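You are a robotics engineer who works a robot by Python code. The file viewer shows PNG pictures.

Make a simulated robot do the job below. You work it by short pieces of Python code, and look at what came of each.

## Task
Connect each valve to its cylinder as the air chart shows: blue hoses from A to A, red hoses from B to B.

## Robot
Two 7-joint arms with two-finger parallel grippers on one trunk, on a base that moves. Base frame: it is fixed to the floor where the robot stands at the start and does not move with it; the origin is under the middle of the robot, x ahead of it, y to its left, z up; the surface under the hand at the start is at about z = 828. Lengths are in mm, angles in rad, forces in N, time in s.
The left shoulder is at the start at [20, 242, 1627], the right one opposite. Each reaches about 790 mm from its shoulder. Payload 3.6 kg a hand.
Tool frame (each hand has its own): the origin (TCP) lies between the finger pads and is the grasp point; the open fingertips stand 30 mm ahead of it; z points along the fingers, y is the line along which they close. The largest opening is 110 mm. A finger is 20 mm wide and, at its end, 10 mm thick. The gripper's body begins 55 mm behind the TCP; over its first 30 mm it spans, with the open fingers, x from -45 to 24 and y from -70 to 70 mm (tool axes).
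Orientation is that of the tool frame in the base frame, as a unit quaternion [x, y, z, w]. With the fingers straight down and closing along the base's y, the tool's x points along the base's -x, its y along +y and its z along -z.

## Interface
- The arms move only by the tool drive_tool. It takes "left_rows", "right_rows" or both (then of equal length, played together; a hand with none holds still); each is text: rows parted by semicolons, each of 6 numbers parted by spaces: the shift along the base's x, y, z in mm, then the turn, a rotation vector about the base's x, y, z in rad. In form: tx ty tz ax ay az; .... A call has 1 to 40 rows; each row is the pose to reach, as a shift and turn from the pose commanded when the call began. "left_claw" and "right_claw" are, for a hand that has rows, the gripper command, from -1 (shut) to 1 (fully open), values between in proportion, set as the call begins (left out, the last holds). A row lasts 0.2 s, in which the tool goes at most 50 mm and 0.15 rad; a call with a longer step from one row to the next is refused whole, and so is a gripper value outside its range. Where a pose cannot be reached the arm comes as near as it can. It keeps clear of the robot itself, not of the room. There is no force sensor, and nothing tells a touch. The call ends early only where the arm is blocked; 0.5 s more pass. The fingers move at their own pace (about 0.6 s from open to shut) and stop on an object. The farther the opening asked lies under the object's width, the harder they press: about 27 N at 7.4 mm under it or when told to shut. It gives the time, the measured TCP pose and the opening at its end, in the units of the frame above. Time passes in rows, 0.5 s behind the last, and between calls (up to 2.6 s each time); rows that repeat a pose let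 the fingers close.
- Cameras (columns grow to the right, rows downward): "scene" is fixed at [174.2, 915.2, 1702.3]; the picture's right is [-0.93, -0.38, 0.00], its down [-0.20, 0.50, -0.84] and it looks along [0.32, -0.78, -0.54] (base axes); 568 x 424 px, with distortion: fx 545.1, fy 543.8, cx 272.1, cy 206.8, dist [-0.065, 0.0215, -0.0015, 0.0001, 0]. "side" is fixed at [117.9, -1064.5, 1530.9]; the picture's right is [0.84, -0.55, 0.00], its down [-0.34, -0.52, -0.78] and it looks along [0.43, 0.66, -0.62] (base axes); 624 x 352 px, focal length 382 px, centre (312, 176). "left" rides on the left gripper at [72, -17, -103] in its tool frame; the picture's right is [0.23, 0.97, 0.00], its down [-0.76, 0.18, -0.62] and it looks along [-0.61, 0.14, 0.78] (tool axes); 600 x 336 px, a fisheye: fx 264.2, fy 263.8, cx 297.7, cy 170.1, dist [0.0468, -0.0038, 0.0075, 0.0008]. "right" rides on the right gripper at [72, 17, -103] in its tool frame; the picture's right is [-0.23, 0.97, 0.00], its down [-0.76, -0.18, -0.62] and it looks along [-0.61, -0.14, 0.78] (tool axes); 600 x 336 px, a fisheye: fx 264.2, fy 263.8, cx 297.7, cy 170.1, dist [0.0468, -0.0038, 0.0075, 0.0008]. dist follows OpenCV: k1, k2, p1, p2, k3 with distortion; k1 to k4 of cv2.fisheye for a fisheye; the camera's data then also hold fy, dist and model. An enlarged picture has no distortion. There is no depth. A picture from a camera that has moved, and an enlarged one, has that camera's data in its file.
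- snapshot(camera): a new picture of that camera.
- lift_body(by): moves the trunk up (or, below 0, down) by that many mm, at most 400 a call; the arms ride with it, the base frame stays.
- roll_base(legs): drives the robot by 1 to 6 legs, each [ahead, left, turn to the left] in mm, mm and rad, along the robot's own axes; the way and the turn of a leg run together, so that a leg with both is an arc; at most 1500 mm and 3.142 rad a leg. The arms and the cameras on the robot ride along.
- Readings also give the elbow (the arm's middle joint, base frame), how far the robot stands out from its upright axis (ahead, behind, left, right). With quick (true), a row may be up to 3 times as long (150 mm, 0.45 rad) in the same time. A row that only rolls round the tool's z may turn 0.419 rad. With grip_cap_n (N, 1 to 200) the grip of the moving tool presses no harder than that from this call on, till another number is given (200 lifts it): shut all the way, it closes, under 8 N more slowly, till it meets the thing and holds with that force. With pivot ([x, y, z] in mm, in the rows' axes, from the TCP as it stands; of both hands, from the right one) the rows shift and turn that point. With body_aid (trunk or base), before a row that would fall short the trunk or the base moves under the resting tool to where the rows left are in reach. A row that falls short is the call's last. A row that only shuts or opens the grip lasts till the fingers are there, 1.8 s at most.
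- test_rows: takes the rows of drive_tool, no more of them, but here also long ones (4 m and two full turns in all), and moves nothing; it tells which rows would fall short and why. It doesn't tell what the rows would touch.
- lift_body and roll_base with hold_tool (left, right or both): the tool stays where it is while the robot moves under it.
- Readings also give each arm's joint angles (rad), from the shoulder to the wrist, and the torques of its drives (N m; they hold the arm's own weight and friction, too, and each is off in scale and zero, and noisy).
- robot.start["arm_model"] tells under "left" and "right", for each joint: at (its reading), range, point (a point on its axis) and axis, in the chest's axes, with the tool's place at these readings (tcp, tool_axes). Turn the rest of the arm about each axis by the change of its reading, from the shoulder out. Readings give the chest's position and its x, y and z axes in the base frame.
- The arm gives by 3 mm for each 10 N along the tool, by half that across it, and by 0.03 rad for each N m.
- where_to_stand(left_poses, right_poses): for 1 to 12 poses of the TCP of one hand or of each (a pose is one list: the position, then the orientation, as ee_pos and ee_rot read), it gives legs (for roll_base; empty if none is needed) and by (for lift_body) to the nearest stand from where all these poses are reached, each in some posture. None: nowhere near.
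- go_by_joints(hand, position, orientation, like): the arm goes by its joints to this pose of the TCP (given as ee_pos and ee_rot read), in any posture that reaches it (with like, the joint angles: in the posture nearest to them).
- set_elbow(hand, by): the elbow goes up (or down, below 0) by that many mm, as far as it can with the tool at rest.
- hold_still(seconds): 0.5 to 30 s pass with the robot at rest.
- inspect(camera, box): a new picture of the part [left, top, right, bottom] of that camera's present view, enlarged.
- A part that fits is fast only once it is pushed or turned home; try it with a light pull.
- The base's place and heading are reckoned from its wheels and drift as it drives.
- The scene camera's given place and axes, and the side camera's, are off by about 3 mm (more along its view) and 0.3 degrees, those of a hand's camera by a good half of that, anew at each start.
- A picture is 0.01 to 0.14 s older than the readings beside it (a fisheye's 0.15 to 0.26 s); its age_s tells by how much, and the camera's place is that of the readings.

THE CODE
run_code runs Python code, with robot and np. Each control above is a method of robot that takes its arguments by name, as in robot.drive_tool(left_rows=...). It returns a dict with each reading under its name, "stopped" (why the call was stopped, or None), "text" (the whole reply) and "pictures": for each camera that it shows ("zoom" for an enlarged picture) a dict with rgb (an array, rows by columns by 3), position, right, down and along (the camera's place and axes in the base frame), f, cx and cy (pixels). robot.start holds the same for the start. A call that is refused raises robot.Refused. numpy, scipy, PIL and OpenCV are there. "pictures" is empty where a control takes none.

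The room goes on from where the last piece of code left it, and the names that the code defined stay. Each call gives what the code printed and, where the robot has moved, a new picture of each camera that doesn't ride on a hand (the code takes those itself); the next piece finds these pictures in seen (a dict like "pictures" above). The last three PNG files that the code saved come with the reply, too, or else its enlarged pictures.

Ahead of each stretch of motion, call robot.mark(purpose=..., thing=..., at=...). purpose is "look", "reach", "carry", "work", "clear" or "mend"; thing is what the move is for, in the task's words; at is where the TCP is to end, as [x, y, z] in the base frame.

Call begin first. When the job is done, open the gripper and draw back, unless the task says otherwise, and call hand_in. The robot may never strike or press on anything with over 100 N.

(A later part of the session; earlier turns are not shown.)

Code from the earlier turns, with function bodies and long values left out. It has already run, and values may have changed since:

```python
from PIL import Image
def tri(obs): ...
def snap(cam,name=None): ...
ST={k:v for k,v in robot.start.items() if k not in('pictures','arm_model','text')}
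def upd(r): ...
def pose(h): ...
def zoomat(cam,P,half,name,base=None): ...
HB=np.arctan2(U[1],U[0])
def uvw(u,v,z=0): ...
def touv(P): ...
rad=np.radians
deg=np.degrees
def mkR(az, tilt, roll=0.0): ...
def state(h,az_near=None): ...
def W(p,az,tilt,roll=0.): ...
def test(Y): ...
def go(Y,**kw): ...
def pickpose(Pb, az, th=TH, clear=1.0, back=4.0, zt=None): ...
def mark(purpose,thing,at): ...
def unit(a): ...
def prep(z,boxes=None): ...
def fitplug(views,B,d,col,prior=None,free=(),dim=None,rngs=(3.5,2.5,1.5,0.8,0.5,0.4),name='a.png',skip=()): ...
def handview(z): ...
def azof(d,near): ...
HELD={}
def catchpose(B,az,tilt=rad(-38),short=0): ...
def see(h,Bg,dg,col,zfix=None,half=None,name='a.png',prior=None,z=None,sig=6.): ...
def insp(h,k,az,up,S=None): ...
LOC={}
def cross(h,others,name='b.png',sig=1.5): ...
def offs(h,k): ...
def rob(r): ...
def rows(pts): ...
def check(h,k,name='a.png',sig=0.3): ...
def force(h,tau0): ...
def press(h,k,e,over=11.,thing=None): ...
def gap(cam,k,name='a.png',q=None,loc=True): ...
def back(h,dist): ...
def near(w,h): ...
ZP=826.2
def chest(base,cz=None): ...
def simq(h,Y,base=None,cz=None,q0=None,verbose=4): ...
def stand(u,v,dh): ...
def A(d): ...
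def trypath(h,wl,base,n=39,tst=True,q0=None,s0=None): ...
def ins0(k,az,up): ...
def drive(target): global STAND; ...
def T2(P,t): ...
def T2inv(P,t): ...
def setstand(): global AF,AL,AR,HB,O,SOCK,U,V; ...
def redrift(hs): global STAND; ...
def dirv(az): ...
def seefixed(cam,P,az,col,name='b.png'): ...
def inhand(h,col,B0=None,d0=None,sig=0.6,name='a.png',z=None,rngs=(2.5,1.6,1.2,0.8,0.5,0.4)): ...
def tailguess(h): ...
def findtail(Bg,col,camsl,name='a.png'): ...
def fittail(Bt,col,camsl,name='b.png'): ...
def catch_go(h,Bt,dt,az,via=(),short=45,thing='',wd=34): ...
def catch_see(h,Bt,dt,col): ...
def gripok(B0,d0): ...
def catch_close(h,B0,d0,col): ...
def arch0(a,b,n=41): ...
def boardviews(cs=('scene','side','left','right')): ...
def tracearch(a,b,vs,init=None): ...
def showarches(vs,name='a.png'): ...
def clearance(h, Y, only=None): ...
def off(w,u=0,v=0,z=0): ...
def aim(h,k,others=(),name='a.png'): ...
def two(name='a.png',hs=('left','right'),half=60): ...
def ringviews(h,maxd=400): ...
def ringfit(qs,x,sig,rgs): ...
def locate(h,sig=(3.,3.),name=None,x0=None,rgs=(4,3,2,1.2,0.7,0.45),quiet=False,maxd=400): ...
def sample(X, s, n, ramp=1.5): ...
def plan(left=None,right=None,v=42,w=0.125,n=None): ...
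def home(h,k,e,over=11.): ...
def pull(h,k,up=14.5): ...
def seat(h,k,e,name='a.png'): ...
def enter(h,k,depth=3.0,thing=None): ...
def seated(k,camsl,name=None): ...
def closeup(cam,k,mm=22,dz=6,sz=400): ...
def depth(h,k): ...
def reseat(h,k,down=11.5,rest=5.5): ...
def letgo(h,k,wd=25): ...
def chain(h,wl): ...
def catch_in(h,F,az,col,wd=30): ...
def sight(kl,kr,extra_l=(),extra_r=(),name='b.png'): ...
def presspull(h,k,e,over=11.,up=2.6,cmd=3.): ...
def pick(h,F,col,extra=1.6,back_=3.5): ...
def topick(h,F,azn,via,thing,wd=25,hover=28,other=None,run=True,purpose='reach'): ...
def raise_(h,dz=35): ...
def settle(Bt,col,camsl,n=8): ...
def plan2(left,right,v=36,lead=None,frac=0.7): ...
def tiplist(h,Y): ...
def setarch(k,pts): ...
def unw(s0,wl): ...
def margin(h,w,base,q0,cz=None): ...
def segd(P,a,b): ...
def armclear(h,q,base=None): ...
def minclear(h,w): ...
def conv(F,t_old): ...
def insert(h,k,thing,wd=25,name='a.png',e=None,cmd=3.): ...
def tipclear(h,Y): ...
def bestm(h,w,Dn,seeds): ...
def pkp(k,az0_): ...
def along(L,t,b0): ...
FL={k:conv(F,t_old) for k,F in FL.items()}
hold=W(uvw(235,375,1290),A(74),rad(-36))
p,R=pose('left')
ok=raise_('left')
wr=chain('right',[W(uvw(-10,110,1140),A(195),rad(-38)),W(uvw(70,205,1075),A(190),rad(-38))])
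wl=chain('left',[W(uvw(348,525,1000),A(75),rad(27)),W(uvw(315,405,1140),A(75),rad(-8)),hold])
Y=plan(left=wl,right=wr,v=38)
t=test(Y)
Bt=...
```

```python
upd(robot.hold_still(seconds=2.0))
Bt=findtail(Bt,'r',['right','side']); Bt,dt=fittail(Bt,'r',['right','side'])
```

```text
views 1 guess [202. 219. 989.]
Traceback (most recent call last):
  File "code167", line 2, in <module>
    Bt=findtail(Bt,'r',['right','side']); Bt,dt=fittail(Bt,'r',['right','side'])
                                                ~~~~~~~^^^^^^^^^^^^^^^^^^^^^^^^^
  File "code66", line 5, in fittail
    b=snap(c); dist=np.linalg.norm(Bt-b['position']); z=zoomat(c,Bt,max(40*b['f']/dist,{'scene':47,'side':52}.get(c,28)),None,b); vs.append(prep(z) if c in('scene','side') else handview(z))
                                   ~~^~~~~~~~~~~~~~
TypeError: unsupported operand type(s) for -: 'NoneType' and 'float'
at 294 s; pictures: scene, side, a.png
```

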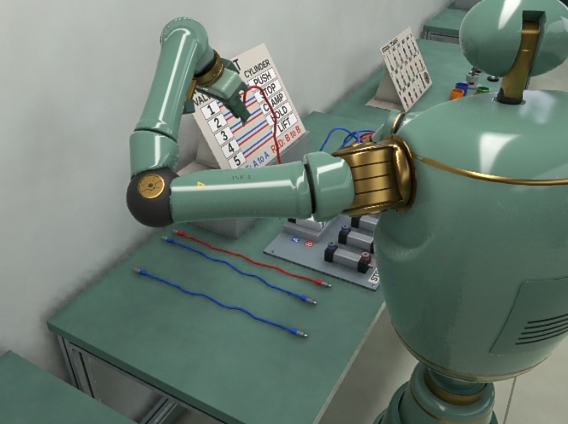

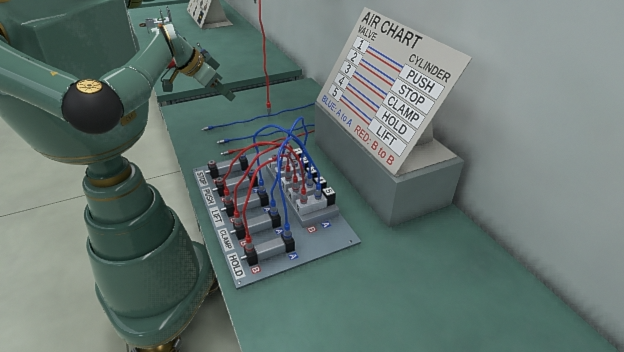

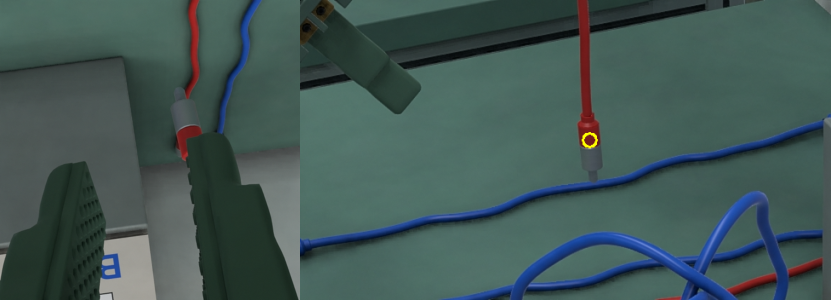

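```python
Bg=uvw(203,235,985)
Bt=findtail(Bg,'r',['left','side','right'])
Image.fromarray(np.hstack([np.asarray(snap(h)['rgb']).astype(np.uint8) for h in('left','right')])).save('b.png')
```

```text
views 1 guess [203. 235. 985.]
at 294 s; pictures: a.png, b.png
```

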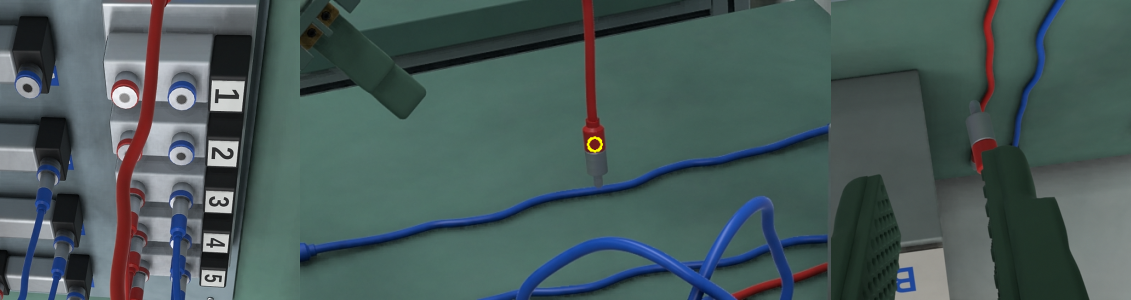

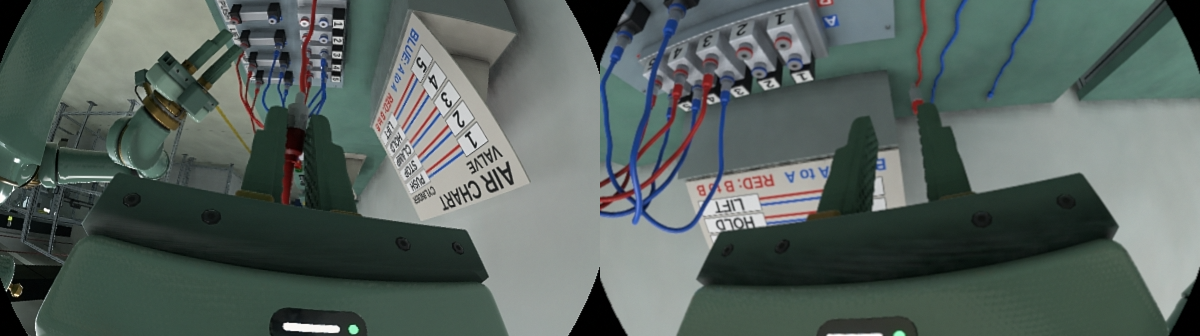

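```python
vs=[];obs=[]
for c,u,wpx in (('side',(295,152),531),('right',(152,139),300)):
    b=snap(c); dist=np.linalg.norm(Bg-b['position']); z=zoomat(c,Bg,max(70*b['f']/dist,{'scene':47,'side':52}.get(c,30)),None,b); qq=prep(z) if c=='side' else handview(z)
    s=z['rgb'].shape[0]/300; obs.append((qq,np.array(u)*s)); vs.append(qq)
P,rs=tri(obs); print(touv(P),rs)
Ft=fitplug(vs,P,[0,0,-1.],'r',prior=lambda b,d:d[:2]/0.05,name='a.png'); print(touv(Ft['B']),Ft['d'],Ft['qual'])
Bt=Ft['B']; dt=Ft['d']
cp=near(catchpose(Bt,A(190)),'right'); Y=plan(right=[near(catchpose(Bt+[0,0,5],A(190),short=45),'right'),cp],v=38); print(test(Y))
```

```text
[206.83  241.349 971.666] [0.092 0.092]
[207.048 241.216 975.178] [-0.011 -0.045 -0.999] [26, 44]
every row is in reach
at 294 s; pictures: scene, side, a.png
```

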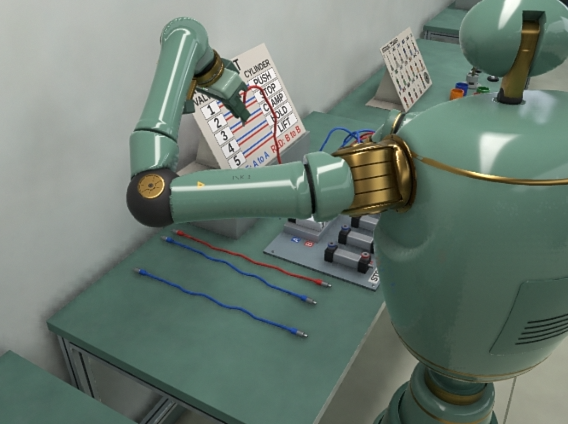

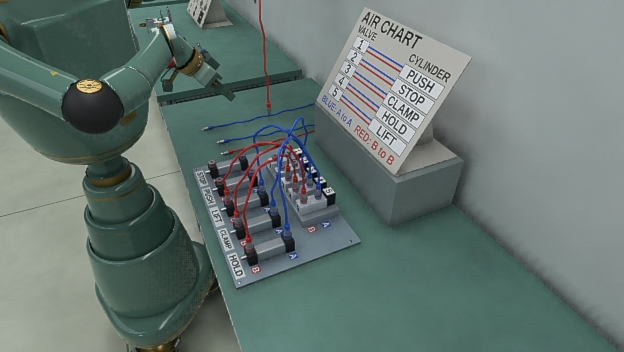

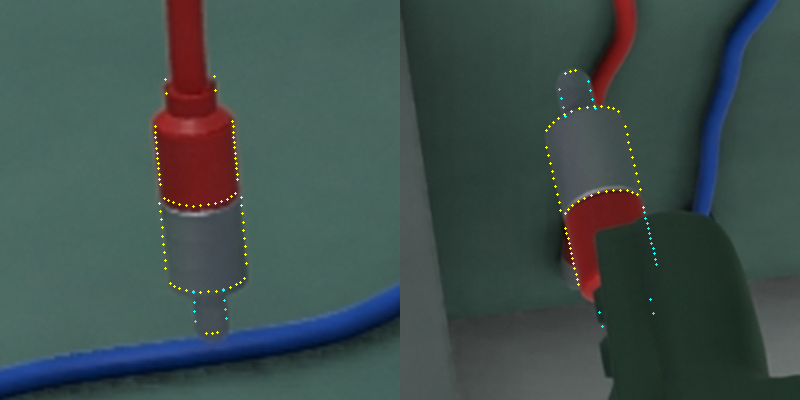

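```python
dt=np.array([0,0,-1.])
if catch_go('right',Bt+[0,0,1.5]-1.0*dirv(A(190)),dt,A(190),short=50,thing='free plug of the red hose for valve 2',wd=40):
    F=see('right',Bt,dt,'r',sig=5,name='b.png'); p,R=pose('right'); B0=R.T@(F['B']-p); d0=R.T@F['d']; print(touv(F['B']),'before closing',B0.round(2),d0,deg(np.arctan2(d0[0],d0[2])).round(1))
    if F['qual'][0]>40 and gripok(B0,d0) and abs(B0[1])<5:
        catch_close('right',B0,d0,'r'); gripok(HELD['right']['B'],HELD['right']['d'])
```

```text
B [ 562.94 -124.97  973.23] d [-0.03  -0.054 -0.998] sd [0.31 0.04 0.16 0.15 0.06] q [70] {}
[212.697 240.755 973.226] before closing [-1.29 -0.24 27.77] [ 0.64  -0.053  0.767] 39.9
front corner over shoulder 6.1, axis inside the pad 8.1
width 12.2
right in hand B [-0.02 -0.14 27.72] angle 40.2 tip [15.95  0.15 46.63] q [34] sd [0.49 0.06 0.26 0.16 0.08]
front corner over shoulder 6.8, axis inside the pad 9.1
at 296 s; pictures: scene, side, b.png, a.png
```

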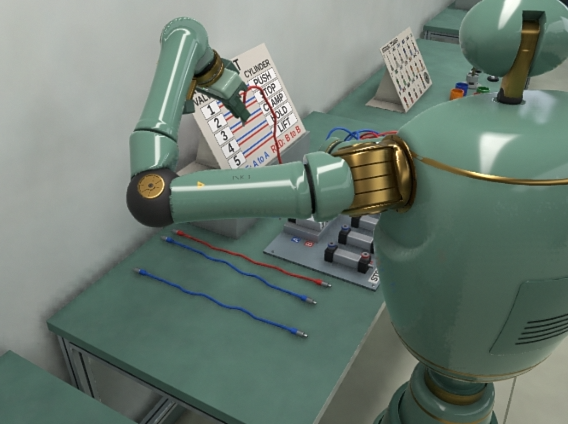

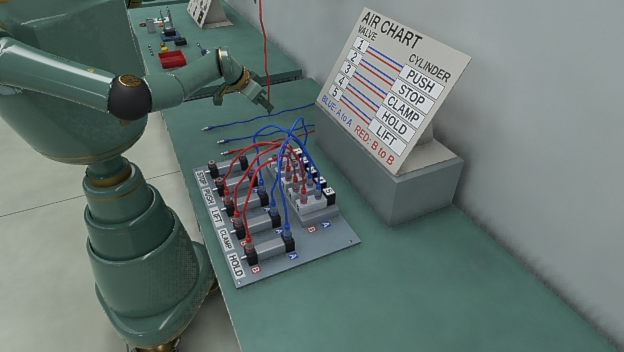

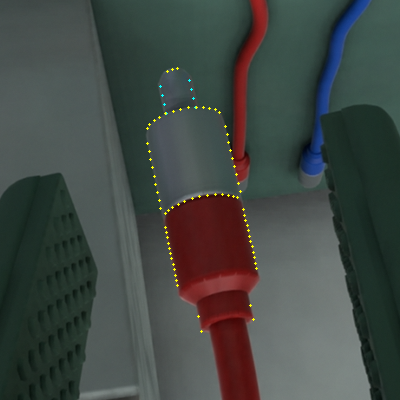

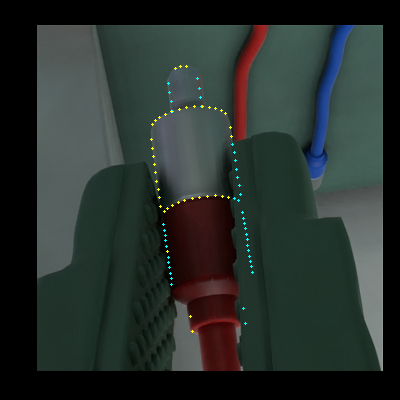

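```python
hl=insp('left','2B',A(68),8); hr=insp('right','STOP_B',A(168),8)
wl=chain('left',[W(uvw(232,255,1135),A(72),hl[4]),off(hl,28,62,70),off(hl,6,14,20),hl])
m=off(hr,70,22,45); m[3]=A(177)
wr=chain('right',[m,off(hr,12,4,22),hr])
Y=plan2(wl,wr,v=36); t=test(Y); print(len(Y['left']),t); print(clearance('left',Y['left'])); print(clearance('right',Y['right']))
print([(int(np.linalg.norm((a-b)[:2])),int(a[2]-b[2])) for a,b in zip(Y['left'],Y['right'])]); print([int((y[:3]+mkR(*y[3:])@HELD['right']['tip'])[2]) for y in Y['right']])
if t.startswith('every') and minclear('left',Y['left'])>8:
    mark('carry','red hose from valve 2 B to STOP B',hl); go(Y)
    for h in('left','right'): locate(h,sig=(5,6),rgs=(6,4,3,2,1.2,0.7,0.45))
    sight('2B','STOP_B',extra_l=('side',),extra_r=('side',)); two(); print(ST['left_joint angles'],ST['right_joint angles'])
```

```text
16 every row is in reach
{'4B-HOLD_B': '86(row 15,fing) end 86', '3A-CLAMP_A': '38(row 15,fing) end 38', '3B-CLAMP_B': '38(row 15,fing) end 38', '5B-LIFT_B': '135(row 15,fing) end 135', '4A-HOLD_A': '85(row 15,fing) end 85', '5A-LIFT_A': '72(row 15,fing) end 72'}
{'4B-HOLD_B': '235(row 1,body) end 256', '3A-CLAMP_A': '189(row 0,body) end 250', '3B-CLAMP_B': '186(row 1,body) end 219', '5B-LIFT_B': '146(row 15,body) end 146', '4A-HOLD_A': '234(row 0,body) end 283', '5A-LIFT_A': '149(row 7,body) end 171'}
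[(140, 282), (134, 257), (130, 231), (129, 206), (132, 183), (137, 160), (145, 139), (155, 119), (166, 100), (178, 82), (191, 64), (203, 47), (212, 34), (219, 24), (221, 20), (222, 19)]
[949, 949, 947, 945, 943, 940, 936, 933, 929, 925, 920, 914, 904, 891, 885, 883]
left rings {'1A': 23, '1B': 23, '2A': 22, '2B': 22, 'PUSH_A': 23, '3A': 23, '3B': 20, 'LIFT_A': 23, 'PUSH_B': 23} top 0.84 corr [-0.2 -0.8 -1.6 -1.5  1.7 -1.4] sd [0.04 0.04 0.03]
right rings {'STOP_B': 23, 'PUSH_B': 23, 'LIFT_B': 23, 'LIFT_A': 23, 'CLAMP_B': 23, '3B': 23, 'CLAMP_A': 23} top 0.65 corr [-0.5 -0.3 -1.8 -3.1  0.1  0.9] sd [0.04 0.05 0.06]
left in hand B [-3.8  -0.   30.25] angle 40.9 tip [12.4   0.01 48.97] q [29] sd [0.2  0.47 0.22 0.06 0.16]
left ['right', 'side'] B [-4.86  0.22 32.55] angle 42.7 tip [11.92  0.29 50.74] q [34, 0, 12] sd [0.08 0.15 0.07 0.06 0.11]
left 2B tip-socket xyz [-2.19 -0.87  8.97] toward camera -1.85 sideways 1.46 lean deg [0.7 0.9]
right in hand B [ 0.08 -0.2  27.52] angle 39.8 tip [15.91  0.11 46.55] q [33] sd [0.43 0.22 0.24 0.16 0.06]
right ['left', 'side'] B [ 0.34 -0.12 26.95] angle 39.4 tip [16.05  0.16 46.07] q [30, 0, 12] sd [0.12 0.07 0.07 0.1  0.05]
right STOP_B tip-socket xyz [-1.99  1.37  8.2 ] toward camera 2.33 sideways -0.61 lean deg [0.9 0.5]
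[0.71, 0.339, -0.625, 1.375, 1.492, -1.417, -0.347] [0.941, 0.312, -1.737, 2.072, 0.637, -1.665, 1.84]
at 300 s; pictures: scene, side, b.png, a.png
```

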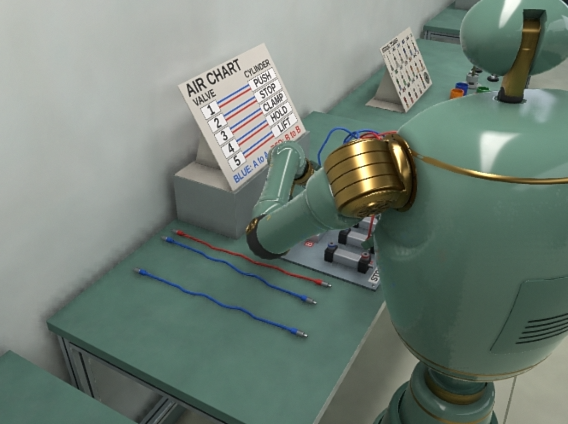

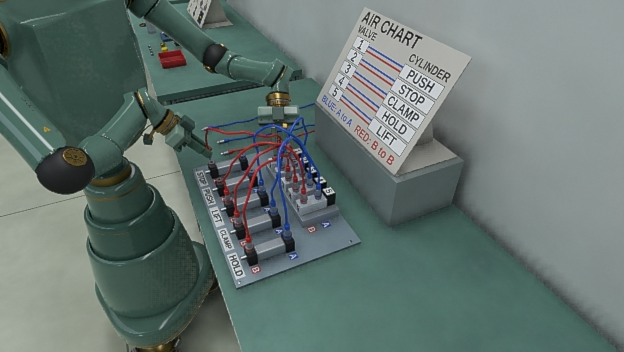

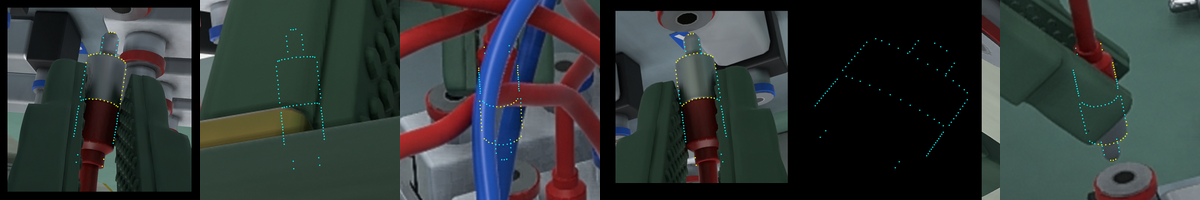

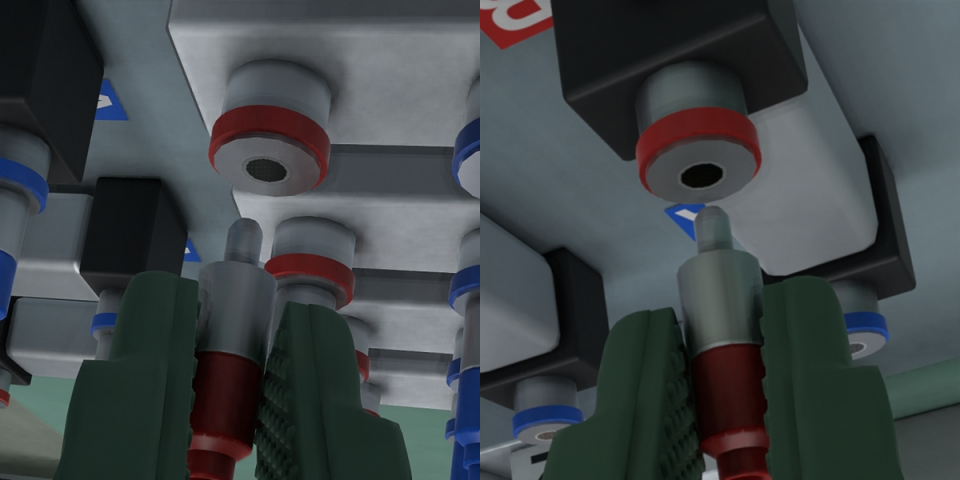

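```python
HELD['left'].update(B=np.array([-3.8,0,30.25]),d=unit(np.array([np.sin(rad(40.9)),0,np.cos(rad(40.9))])),tip=np.array([12.4,0.01,48.97]))
ok=insert('right','STOP_B','red hose plug into STOP B')
```

```text
right STOP_B tip-socket xyz [-1.99  1.37  8.2 ] toward camera 2.33 sideways -0.61 lean deg [0.9 0.5]
right STOP_B tip-socket xyz [-0.04 -0.03 -2.22] toward camera 0.03 sideways 0.04 lean deg [0.9 0.5]
force [ 1.5  0.2 -3.8]
right STOP_B gap -0.13 q [10] sd 0.04
   by hand -0.45 force [ 0.6 -0.9  8.8]
right rings {'STOP_B': 23, 'PUSH_B': 23, 'LIFT_B': 23, 'LIFT_A': 23, '1B': 5, 'CLAMP_B': 23, '3B': 19, 'CLAMP_A': 23} top 0.43 corr [-1.3  0.  -2.4 -4.8  0.6  0.4] sd [0.04 0.04 0.07]
right STOP_B gap -0.18 q [9] sd 0.04
   by hand -0.40 force [-0.7 -2.2  1. ]
right STOP_B gap -0.12 q [35] sd 0.03
STOP_B FAST
at 311 s; pictures: scene, side, a.png
```

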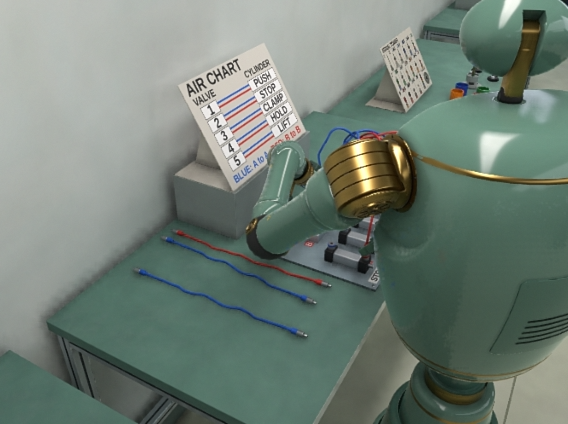

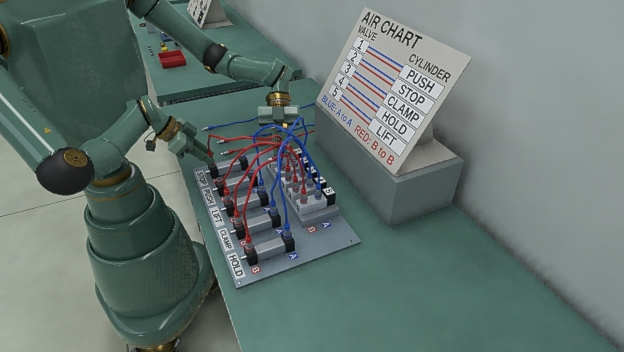

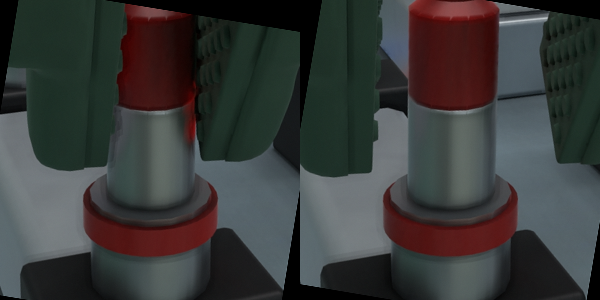

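```python
locate('left',x0=LOC['left']); locate('right',x0=LOC['right'],quiet=True); inhand('left','r',sig=1.5,name=None); H0=dict(HELD['left']); c=cross('left',['right','scene'],name='b.png'); offs('left','2B')
```

```text
left rings {'1A': 23, '1B': 23, '2A': 22, '2B': 22, 'PUSH_A': 23, '3A': 23, '3B': 18, 'LIFT_A': 23, 'PUSH_B': 23} top 0.85 corr [-0.3 -0.9 -0.9 -1.3  0.9 -0.7] sd [0.04 0.04 0.03]
left in hand B [-3.85 -0.01 30.39] angle 41.1 tip [12.41  0.02 49.05] q [26] sd [0.25 0.55 0.26 0.07 0.18]
left ['right', 'scene'] B [-3.93  0.01 30.55] angle 41.2 tip [12.38  0.05 49.17] q [28, 0, 0] sd [0.3  0.69 0.32 0.07 0.22]
left 2B tip-socket xyz [-1.47  0.14  9.59] toward camera -0.61 sideways 1.35 lean deg [-0.1 -0.4]
at 311 s; pictures: b.png
```

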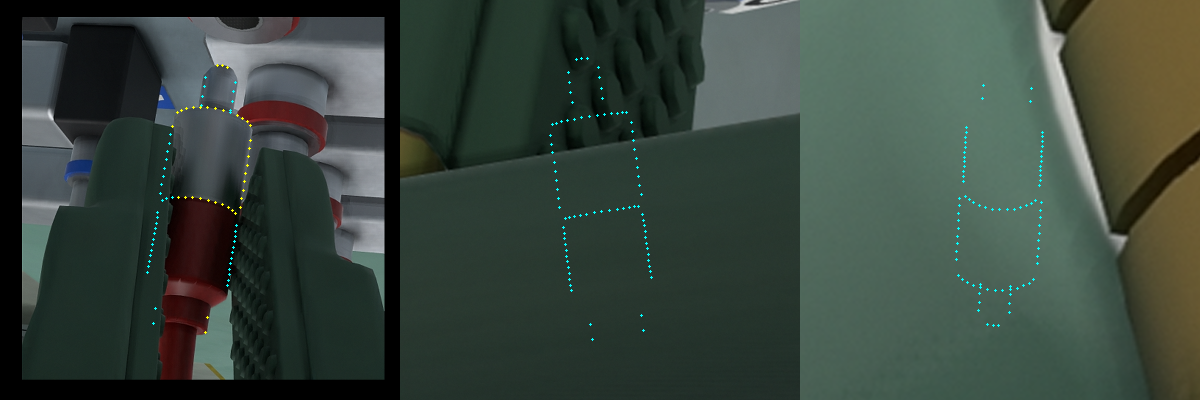

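```python
HELD['left']['tip']=HELD['left']['tip']+[0.04,0,-0.3]; HELD['left']['B']=HELD['left']['B']+[0.1,0,-0.35]
ok=insert('left','2B','red hose plug into valve 2 B')
```

```text
left 2B tip-socket xyz [-1.36  0.34  9.79] toward camera -0.38 sideways 1.35 lean deg [-0.1 -0.4]
left 2B tip-socket xyz [ 0.19  0.42 -1.23] toward camera 0.46 sideways 0.04 lean deg [-0.2 -0.6]
force [-0.8  0.3 -3.6]
left 2B gap -0.51 q [12] sd 0.04
   by hand -0.34 force [-0.1  2.2  3.3]
left 2B gap -0.53 q [11] sd 0.04
   by hand -0.34 force [-0.7  0.4 -2.1]
left 2B gap -0.50 q [36] sd 0.03
2B FAST
at 315 s; pictures: scene, side, a.png
```

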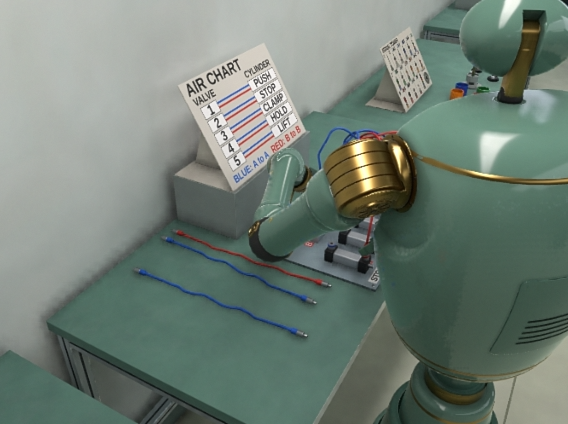

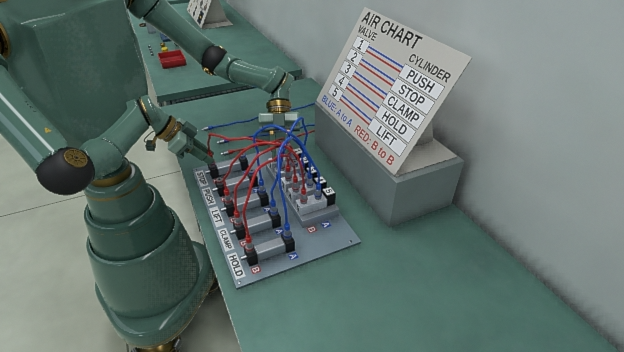

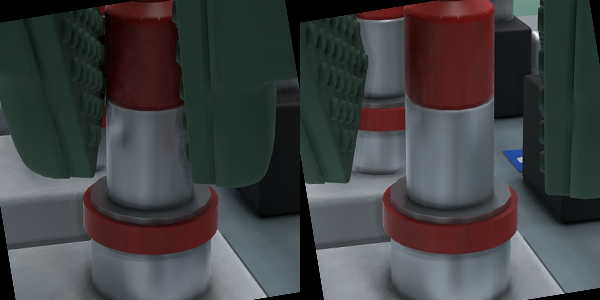

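```python
FB=seefixed('scene',FL['B2far']['B'],A(0),'b',name='b.png')
vs=boardviews(); P=tracearch('2B','STOP_B',vs); print(np.array([touv(p) for p in P[::5]]).round().astype(int).tolist()); showarches([vs[1],vs[3]])
hold=W(uvw(225,385,1295),A(74),rad(-36)); tl=hold[:3]-142*dirv(hold[3])+[0,0,-313]; print(touv(tl))
wr0=chain('right',[back('right',38),W(uvw(-25,222,1015),A(162),rad(-24)),W(uvw(65,280,1070),A(160),rad(-36))])
for af in (122,128):
    m=ins0('STOP_A',A(af+12),36); m=off(m,38,40,0)
    wl=chain('right',wr0+[catchpose(tl,A(160)),m,ins0('STOP_A',A(af),8),ins0('STOP_A',A(af),-22)]); Y=plan(right=wl,v=40); print(af,len(Y['right']),test(Y)); o=simq('right',Y['right'],verbose=4); print(clearance('right',Y['right'][2:])['2B-STOP_B'],[armclear('right',a[0])[0] for a in o])
via=[back('left',60),W(uvw(290,250,1015),A(42),rad(0)),W(uvw(425,312,945),A(8),rad(35))]
topick('left',FB,A(0),via,'blue hose for valve 2',other=dict(right=wr0),run=False)
pk=pickpose(FB['B'],azof(FB['d'],A(0)),zt=819)
wl=chain('left',via+[pk,W(uvw(450,335,1010),A(12),rad(27)),W(uvw(345,360,1160),A(42),rad(-8)),hold]); Y=plan(left=wl,n=40); print(test(Y)); o=simq('left',Y['left'],verbose=8)
```

```text
scene [514.8 317.3 826.2] az -0.8 [47]
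[[168, 50, 931], [151, 39, 976], [121, 14, 1009], [77, 15, 1027], [46, 48, 1016], [26, 91, 1008], [6, 132, 989], [1, 164, 955], [0, 176, 910]]
[185.859 248.501 982.   ]
122 19 right hand would fall short: row 2, 3, 4, 5, 6, 7, 8, 9, 10, 11, 12, 13, 14, 15, 16, 17, 18, 19 (row 2: the arm would meet the robot's body; short by 21.0 mm and 0.0 rad; another posture of the arm reaches the last pose; with body_aid the robot looks for a place from which the rows are in reach)
  0 [ 0.94  0.33 -1.77  2.08  0.59 -1.63  1.85] err 0.2 elbow uvz [-301.  -42. 1090.]
  4 [ 1.01  0.02 -1.46  2.1   1.5  -2.42  2.28] err 0.0 elbow uvz [-215.   13. 1109.]
  9 [ 1.1  -0.31 -1.47  1.45  0.99 -1.88  1.84] err 0.0 elbow uvz [-152.   90. 1145.]
  13 [ 0.95 -0.33 -1.51  1.31  0.85 -1.98  2.15] err 0.0 elbow uvz [-168.  111. 1111.]
  18 [ 0.81 -0.24 -1.53  1.28  0.78 -2.08  2.44] err 0.0 elbow uvz [-202.  107. 1072.]
  max err 0.2 min elbow bend 1.28 max |j5,j6,j7| [1.5  2.45 2.46]
17(row 0,fing) end 24 [97, 125, 139, 154, 173, 171, 165, 157, 149, 138, 124, 113, 110, 108, 104, 95, 82, 75, 74]
128 19 right hand would fall short: row 2, 3, 4, 5, 6, 7, 8, 9, 10, 11, 12, 13, 14 (row 2: the arm would meet the robot's body; short by 19.0 mm and 0.0 rad; another posture of the arm reaches the last pose; with body_aid the robot looks for a place from which the rows are in reach)
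  0 [ 0.94  0.33 -1.77  2.08  0.59 -1.63  1.85] err 0.2 elbow uvz [-300.  -42. 1090.]
  4 [ 1.    0.05 -1.46  2.11  1.49 -2.4   2.26] err 0.0 elbow uvz [-222.    8. 1106.]
  9 [ 1.09 -0.3  -1.46  1.53  1.04 -1.97  1.9 ] err 0.0 elbow uvz [-153.   87. 1144.]
  13 [ 0.97 -0.28 -1.53  1.36  0.85 -1.92  2.07] err 0.0 elbow uvz [-171.   97. 1112.]
  18 [ 0.83 -0.18 -1.56  1.36  0.77 -2.02  2.36] err 0.0 elbow uvz [-206.   91. 1073.]
  max err 0.2 min elbow bend 1.29 max |j5,j6,j7| [1.5  2.44 2.37]
17(row 0,fing) end 18 [96, 123, 137, 151, 173, 172, 167, 160, 153, 144, 133, 116, 109, 105, 100, 93, 80, 73, 71]
21 right hand would fall short: row 3, 4, 5, 6, 7, 8, 9, 10, 11, 12, 13, 14, 15, 16, 17, 18, 19, 20, 21 (row 3: the arm would meet the robot's body; short by 7.0 mm and 0.0 rad; another posture of the arm reaches the last pose; with body_aid the robot looks for a place from which the rows are in reach) {'4B-HOLD_B': '190(row 0,fing) end 365', '3A-CLAMP_A': '129(row 0,fing) end 301', '3B-CLAMP_B': '144(row 0,fing) end 320', '5B-LIFT_B': '236(row 0,fing) end 410', '4A-HOLD_A': '179(row 0,fing) end 349', '5A-LIFT_A': '173(row 0,fing) end 362', '2B-STOP_B': '101(row 0,fing) end 278'}
every row is in reach
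  0 [ 0.69  0.35 -0.62  1.37  1.49 -1.4  -0.38] err 0.0 elbow uvz [ 114.  461. 1062.]
  4 [ 0.8   0.64 -0.65  1.56  1.81 -1.78 -0.23] err 0.0 elbow uvz [ 166.  521. 1112.]
  9 [ 1.01  0.72 -0.86  1.51  1.88 -2.22 -0.29] err 0.0 elbow uvz [ 193.  519. 1159.]
  14 [ 0.91  0.75 -0.85  1.46  1.33 -2.04 -0.92] err 0.0 elbow uvz [ 185.  537. 1144.]
  19 [ 0.85  0.65 -1.06  0.93  0.46 -1.03 -1.42] err 0.2 elbow uvz [ 167.  515. 1114.]
  24 [ 0.97  0.81 -0.81  1.3   1.2  -1.81 -1.34] err 0.0 elbow uvz [ 195.  550. 1165.]
  29 [ 1.2   0.94 -0.8   1.4   2.16 -2.46 -0.58] err 0.0 elbow uvz [ 211.  573. 1224.]
  34 [ 1.35  1.24 -0.85  1.68  2.67 -2.28 -0.08] err 0.0 elbow uvz [ 195.  653. 1275.]
  39 [ 1.35  1.49 -0.72  1.96  2.71 -1.88  0.1 ] err 0.0 elbow uvz [ 155.  719. 1299.]
  max err 0.2 min elbow bend 0.82 max |j5,j6,j7| [2.72 2.47 1.48]
at 315 s; pictures: scene, side, b.png, a.png
```

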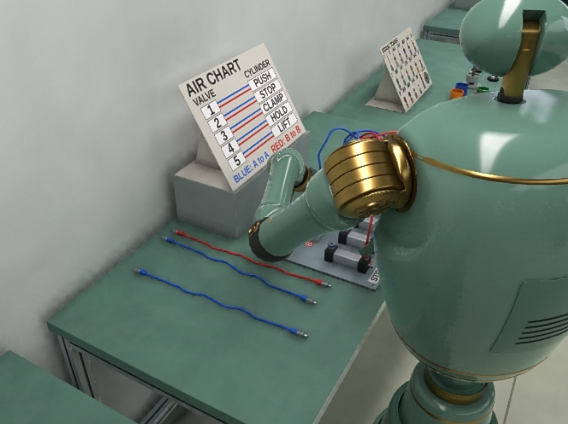

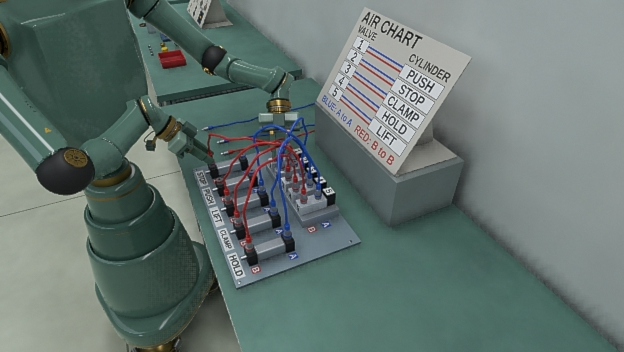

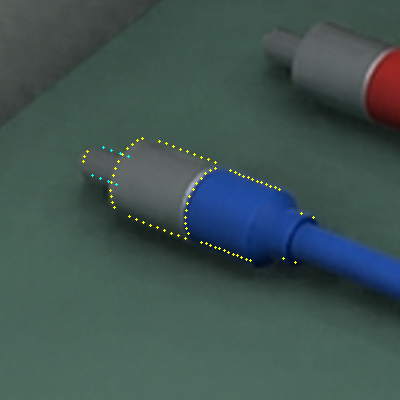

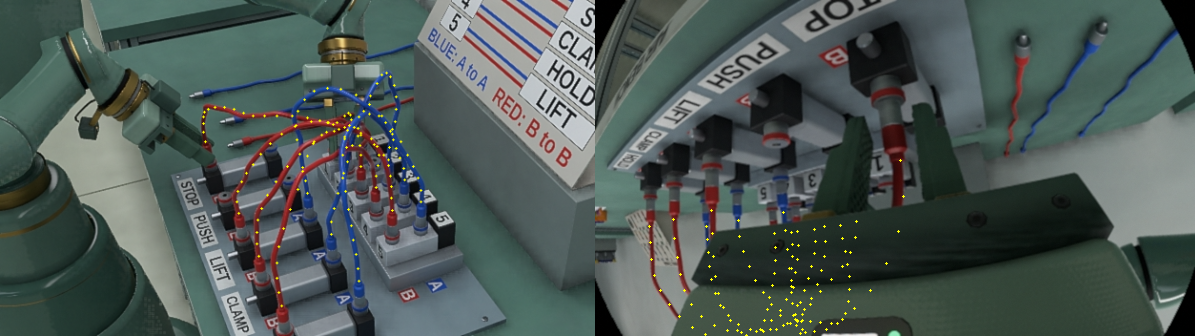

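```python
s=state('right'); print(touv(s[:3]),deg(s[3]-HB),deg(s[4]))
cands={
 'a':[W(uvw(-36,184,945),A(170),rad(-26)),W(uvw(-25,215,1000),A(170),rad(-12)),W(uvw(40,265,1060),A(168),rad(-22)),W(uvw(85,275,1070),A(162),rad(-36))],
 'b':[W(uvw(-36,182,945),A(175),rad(-26)),W(uvw(-20,225,990),A(180),rad(-15)),W(uvw(40,265,1050),A(172),rad(-25)),W(uvw(85,275,1065),A(162),rad(-36))],
 'c':[W(uvw(-38,182,942),A(178),rad(-28)),W(uvw(-10,235,975),A(185),rad(-22)),W(uvw(50,268,1030),A(175),rad(-30)),W(uvw(90,275,1055),A(162),rad(-36))],
 'd':[W(uvw(-36,182,945),A(175),rad(-26)),W(uvw(-30,190,1030),A(180),rad(-12)),W(uvw(40,235,1085),A(172),rad(-25)),W(uvw(90,265,1075),A(162),rad(-36))]}
for k,c in cands.items():
    Y=plan(right=chain('right',c),v=36); print(k,len(Y['right']),test(Y)[:150]); print('  ',clearance('right',Y['right'][1:])['2B-STOP_B'],[int(clearance('right',y)['2B-STOP_B'].split('(')[0]) for y in Y['right']])
```

```text
[-15.654 177.422 911.3  ] 168.42492994763555 -40.33711212872042
a 12 every row is in reach
   4(row 0,fing) end 143 [-2, 4, 13, 16, 27, 51, 78, 104, 124, 137, 142, 143]
b 12 every row is in reach
   4(row 0,fing) end 141 [-2, 4, 10, 11, 25, 50, 74, 99, 120, 134, 140, 141]
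c 12 every row is in reach
   5(row 0,fing) end 139 [-2, 5, 11, 6, 28, 49, 73, 98, 119, 133, 138, 139]
d 13 every row is in reach
   4(row 0,fing) end 142 [-4, 4, 10, 14, 17, 34, 56, 77, 101, 120, 135, 141, 142]
at 315 s; pictures: scene, side
```

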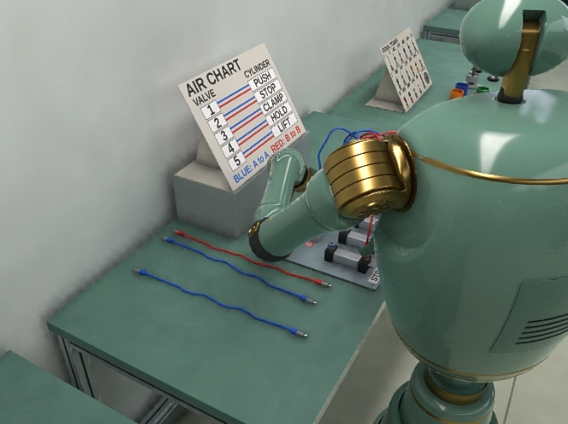

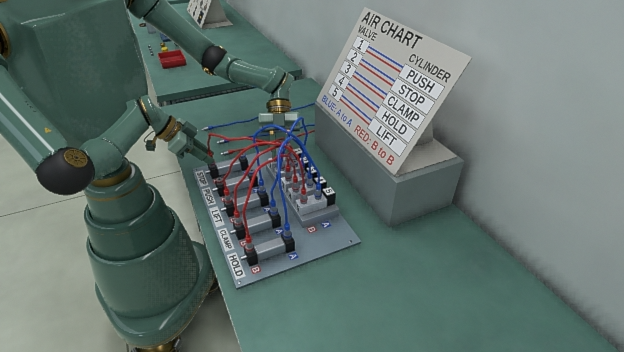

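```python
wr0=chain('right',[W(uvw(-39,182.3,945),A(169),rad(-25)),W(uvw(-27,215,1002),A(170),rad(-11)),W(uvw(38,265,1060),A(168),rad(-22)),W(uvw(80,272,1072),A(163),rad(-36))])
good=True
for af in (128,135):
    m=ins0('STOP_A',A(af+12),36); m=off(m,38,40,0)
    wl=chain('right',wr0+[catchpose(tl,A(162)),m,ins0('STOP_A',A(af),8),ins0('STOP_A',A(af),-22)]); Y=plan(right=wl,v=40); print(af,len(Y['right']),test(Y)); print(clearance('right',Y['right'][5:])['2B-STOP_B'])
ok=topick('left',FB,A(0),via,'blue hose for valve 2',other=dict(right=wr0))
if ok:
    F=see('left',FB['B'],FB['d'],'b',zfix=ZP,sig=3.); print(touv(F['B']),deg(azof(F['d'],A(0))-HB))
```

```text
128 21 right hand would fall short: row 12, 13, 14, 15, 16, 17, 18, 19, 20, 21 (row 12: the arm would meet the other arm; short by 17.0 mm and 0.0 rad; another posture of the arm reaches the last pose; with body_aid the robot looks for a place from which the rows are in reach)
18(row 15,body) end 18
135 20 right hand would fall short: row 12, 13, 14, 15 (row 12: the arm would meet the other arm; short by 20.0 mm and 0.0 rad; another posture of the arm reaches the last pose; with body_aid the robot looks for a place from which the rows are in reach)
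9(row 14,body) end 9
21 every row is in reach {'4B-HOLD_B': '190(row 0,fing) end 365', '3A-CLAMP_A': '129(row 0,fing) end 301', '3B-CLAMP_B': '144(row 0,fing) end 320', '5B-LIFT_B': '236(row 0,fing) end 410', '4A-HOLD_A': '179(row 0,fing) end 349', '5A-LIFT_A': '173(row 0,fing) end 362', '2B-STOP_B': '101(row 0,fing) end 278'}
B [874.86 -92.99 825.77] d [ 0.989 -0.144  0.015] sd [0.17 0.07 0.44 0.16 0.14] q [72] {}
[516.908 316.753 825.773] -0.10215118822045562
at 319 s; pictures: scene, side, a.png
```

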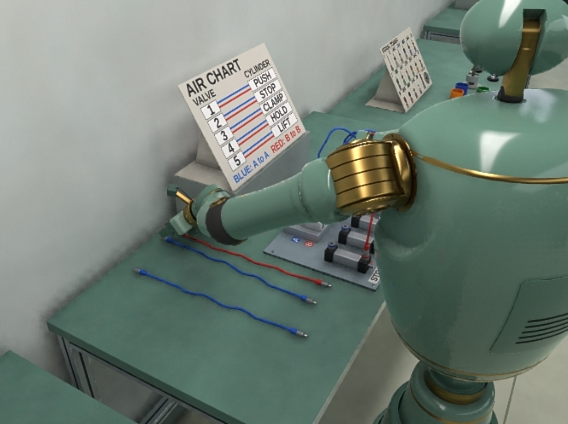

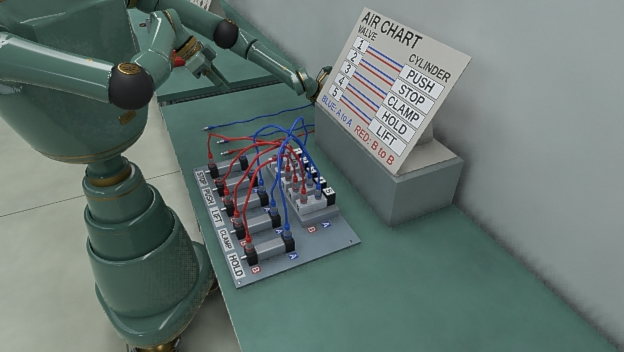

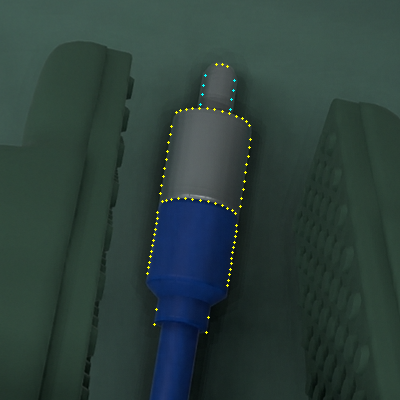

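```python
F2=pick('left',F,'b',extra=2.4,back_=3.0)
Hh=HELD['left']; n_=np.array([Hh['d'][2],0,-Hh['d'][0]]); dep=(Hh['B']-np.array([-10,0,30.]))@n_
if 11.3<ST['left_grip_width']<13 and dep>3.6:
    mark('carry','blue hose for valve 2',hold); ok=raise_('left'); print(ok)
    wl=chain('left',[W(uvw(450,335,1010),A(12),rad(27)),W(uvw(345,360,1160),A(42),rad(-8)),hold])
    Y=plan(left=wl,v=40); print(len(Y['left']),test(Y)); o=simq('left',Y['left'])
    zoomat('scene',uvw(60,100,960),70,'b')
```

```text
touch force [ 3.1 -2.9 -9.1] corner z 821.1 asked 816.9
expected [-2.7  -0.66 28.73] width 11.8
left in hand B [-4.26  0.03 28.85] angle 40.4 tip [11.79 -0.03 47.69] q [33] sd [0.27 0.11 0.6  0.16 0.12]
front corner over shoulder 4.9, axis inside the pad 5.1
width 11.8
left in hand B [-4.54  0.01 29.43] angle 40.9 tip [11.65 -0.12 48.15] q [32] sd [0.24 0.11 0.55 0.15 0.12]
front corner over shoulder 5.1, axis inside the pad 4.5
True
19 every row is in reach
  0 [ 0.87  0.68 -1.06  0.98  0.49 -1.06 -1.43] err 0.0 elbow uvz [ 174.  523. 1124.]
  4 [ 1.    0.83 -0.81  1.31  1.3  -1.89 -1.28] err 0.0 elbow uvz [ 198.  552. 1173.]
  9 [ 1.23  0.99 -0.84  1.43  2.26 -2.45 -0.5 ] err 0.0 elbow uvz [ 212.  584. 1235.]
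  13 [ 1.35  1.23 -0.86  1.67  2.66 -2.28 -0.1 ] err 0.0 elbow uvz [ 196.  651. 1276.]
  18 [ 1.35  1.49 -0.73  1.97  2.71 -1.87  0.1 ] err 0.0 elbow uvz [ 155.  720. 1301.]
  max err 0.1 min elbow bend 0.98 max |j5,j6,j7| [2.71 2.45 1.46]
at 322 s; pictures: scene, side, a.png, b.png
```

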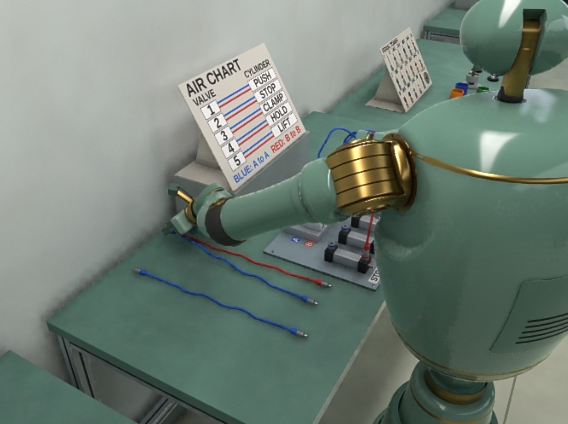

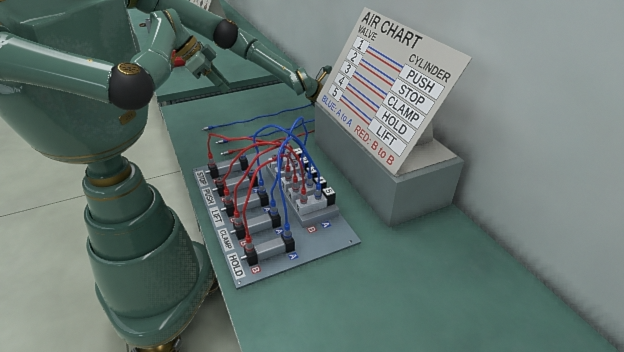

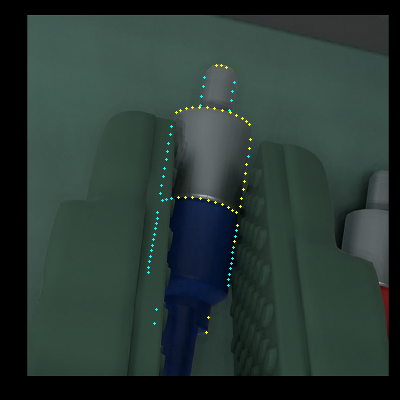

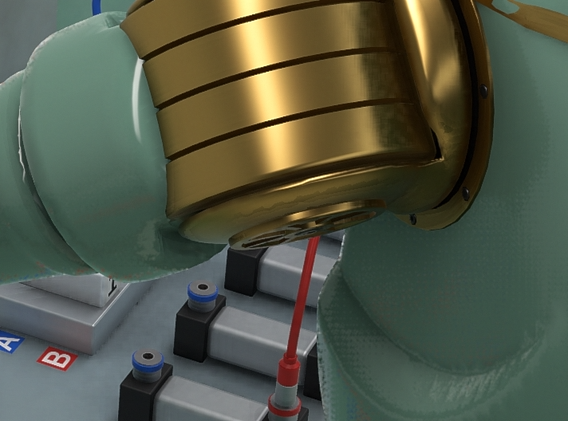

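```python
go(Y); print(ST['left_grip_width']); upd(robot.hold_still(seconds=1.5)); inhand('left','b',sig=1.5,name=None); gripok(HELD['left']['B'],HELD['left']['d'])
Bt=findtail(tailguess('left')-22*dirv(state('left')[3]),'b',['right','side'])
Image.fromarray(np.hstack([np.asarray(snap(h)['rgb']).astype(np.uint8) for h in('left','right')])).save('b.png')
```

```text
11.8
left in hand B [-4.19 -0.03 28.69] angle 45.0 tip [13.3  -0.09 46.2 ] q [26] sd [0.17 0.53 0.31 0.06 0.21]
front corner over shoulder 4.0, axis inside the pad 5.0
tail [178.3 249.5 980.2] guess [184. 245. 983.] res [2.8 2.8]
at 331 s; pictures: scene, side, a.png, b.png
```

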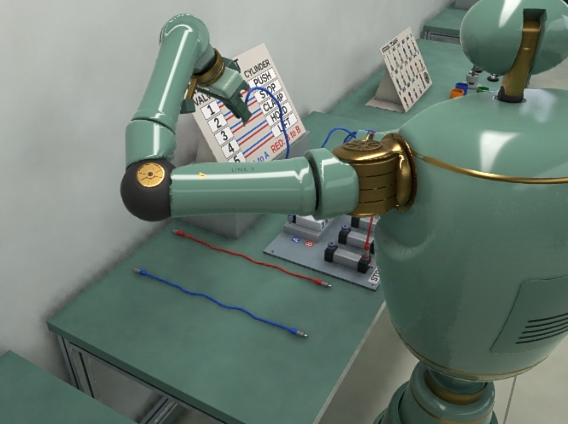

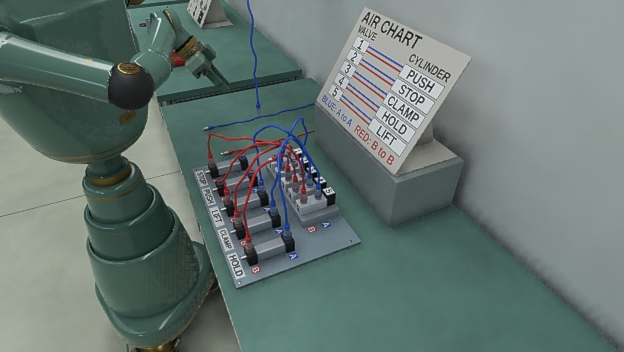

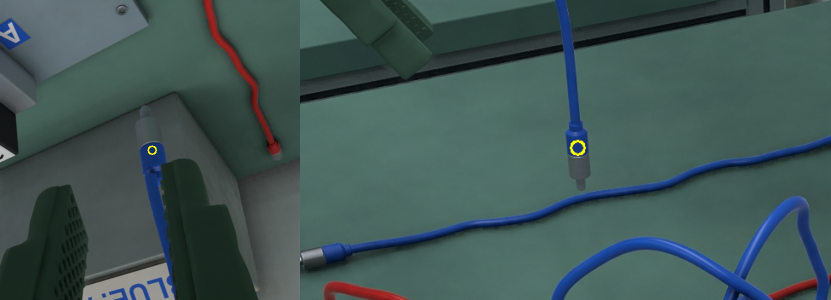

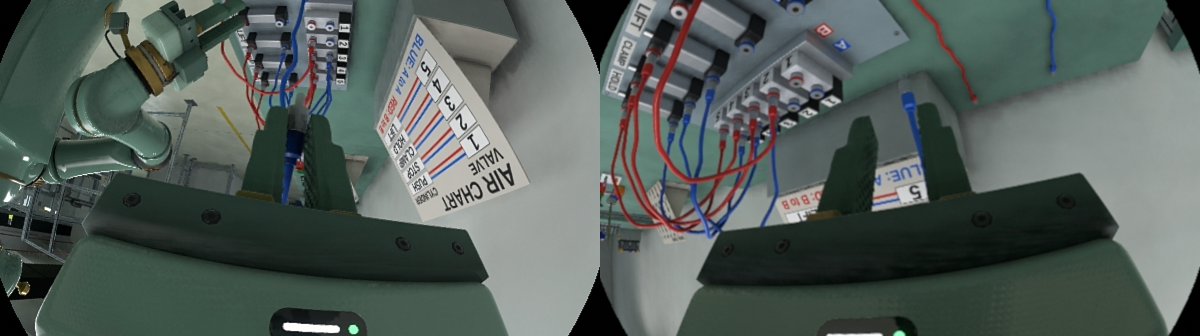

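```python
vs=boardviews(); P=tracearch('2B','STOP_B',vs); print(np.array([touv(p) for p in P[::5]]).round().astype(int).tolist()); showarches([vs[1],vs[3]],name='c.png')
Bt=findtail(Bt,'b',['right','side'],name='a.png'); Bt,dt=fittail(Bt,'b',['right','side'])
```

```text
[[168, 50, 931], [164, 42, 979], [130, 18, 1005], [84, 20, 1023], [43, 46, 1021], [16, 87, 1011], [4, 131, 991], [2, 164, 956], [0, 176, 911]]
tail [176.7 246.6 980.5] guess [178. 250. 980.] res [1.4 1.4]
tail [176.8 246.4 978.1] [-0.009 -0.014 -1.   ] [1.6 1.6] [63, 48]
at 331 s; pictures: c.png, a.png, b.png
```

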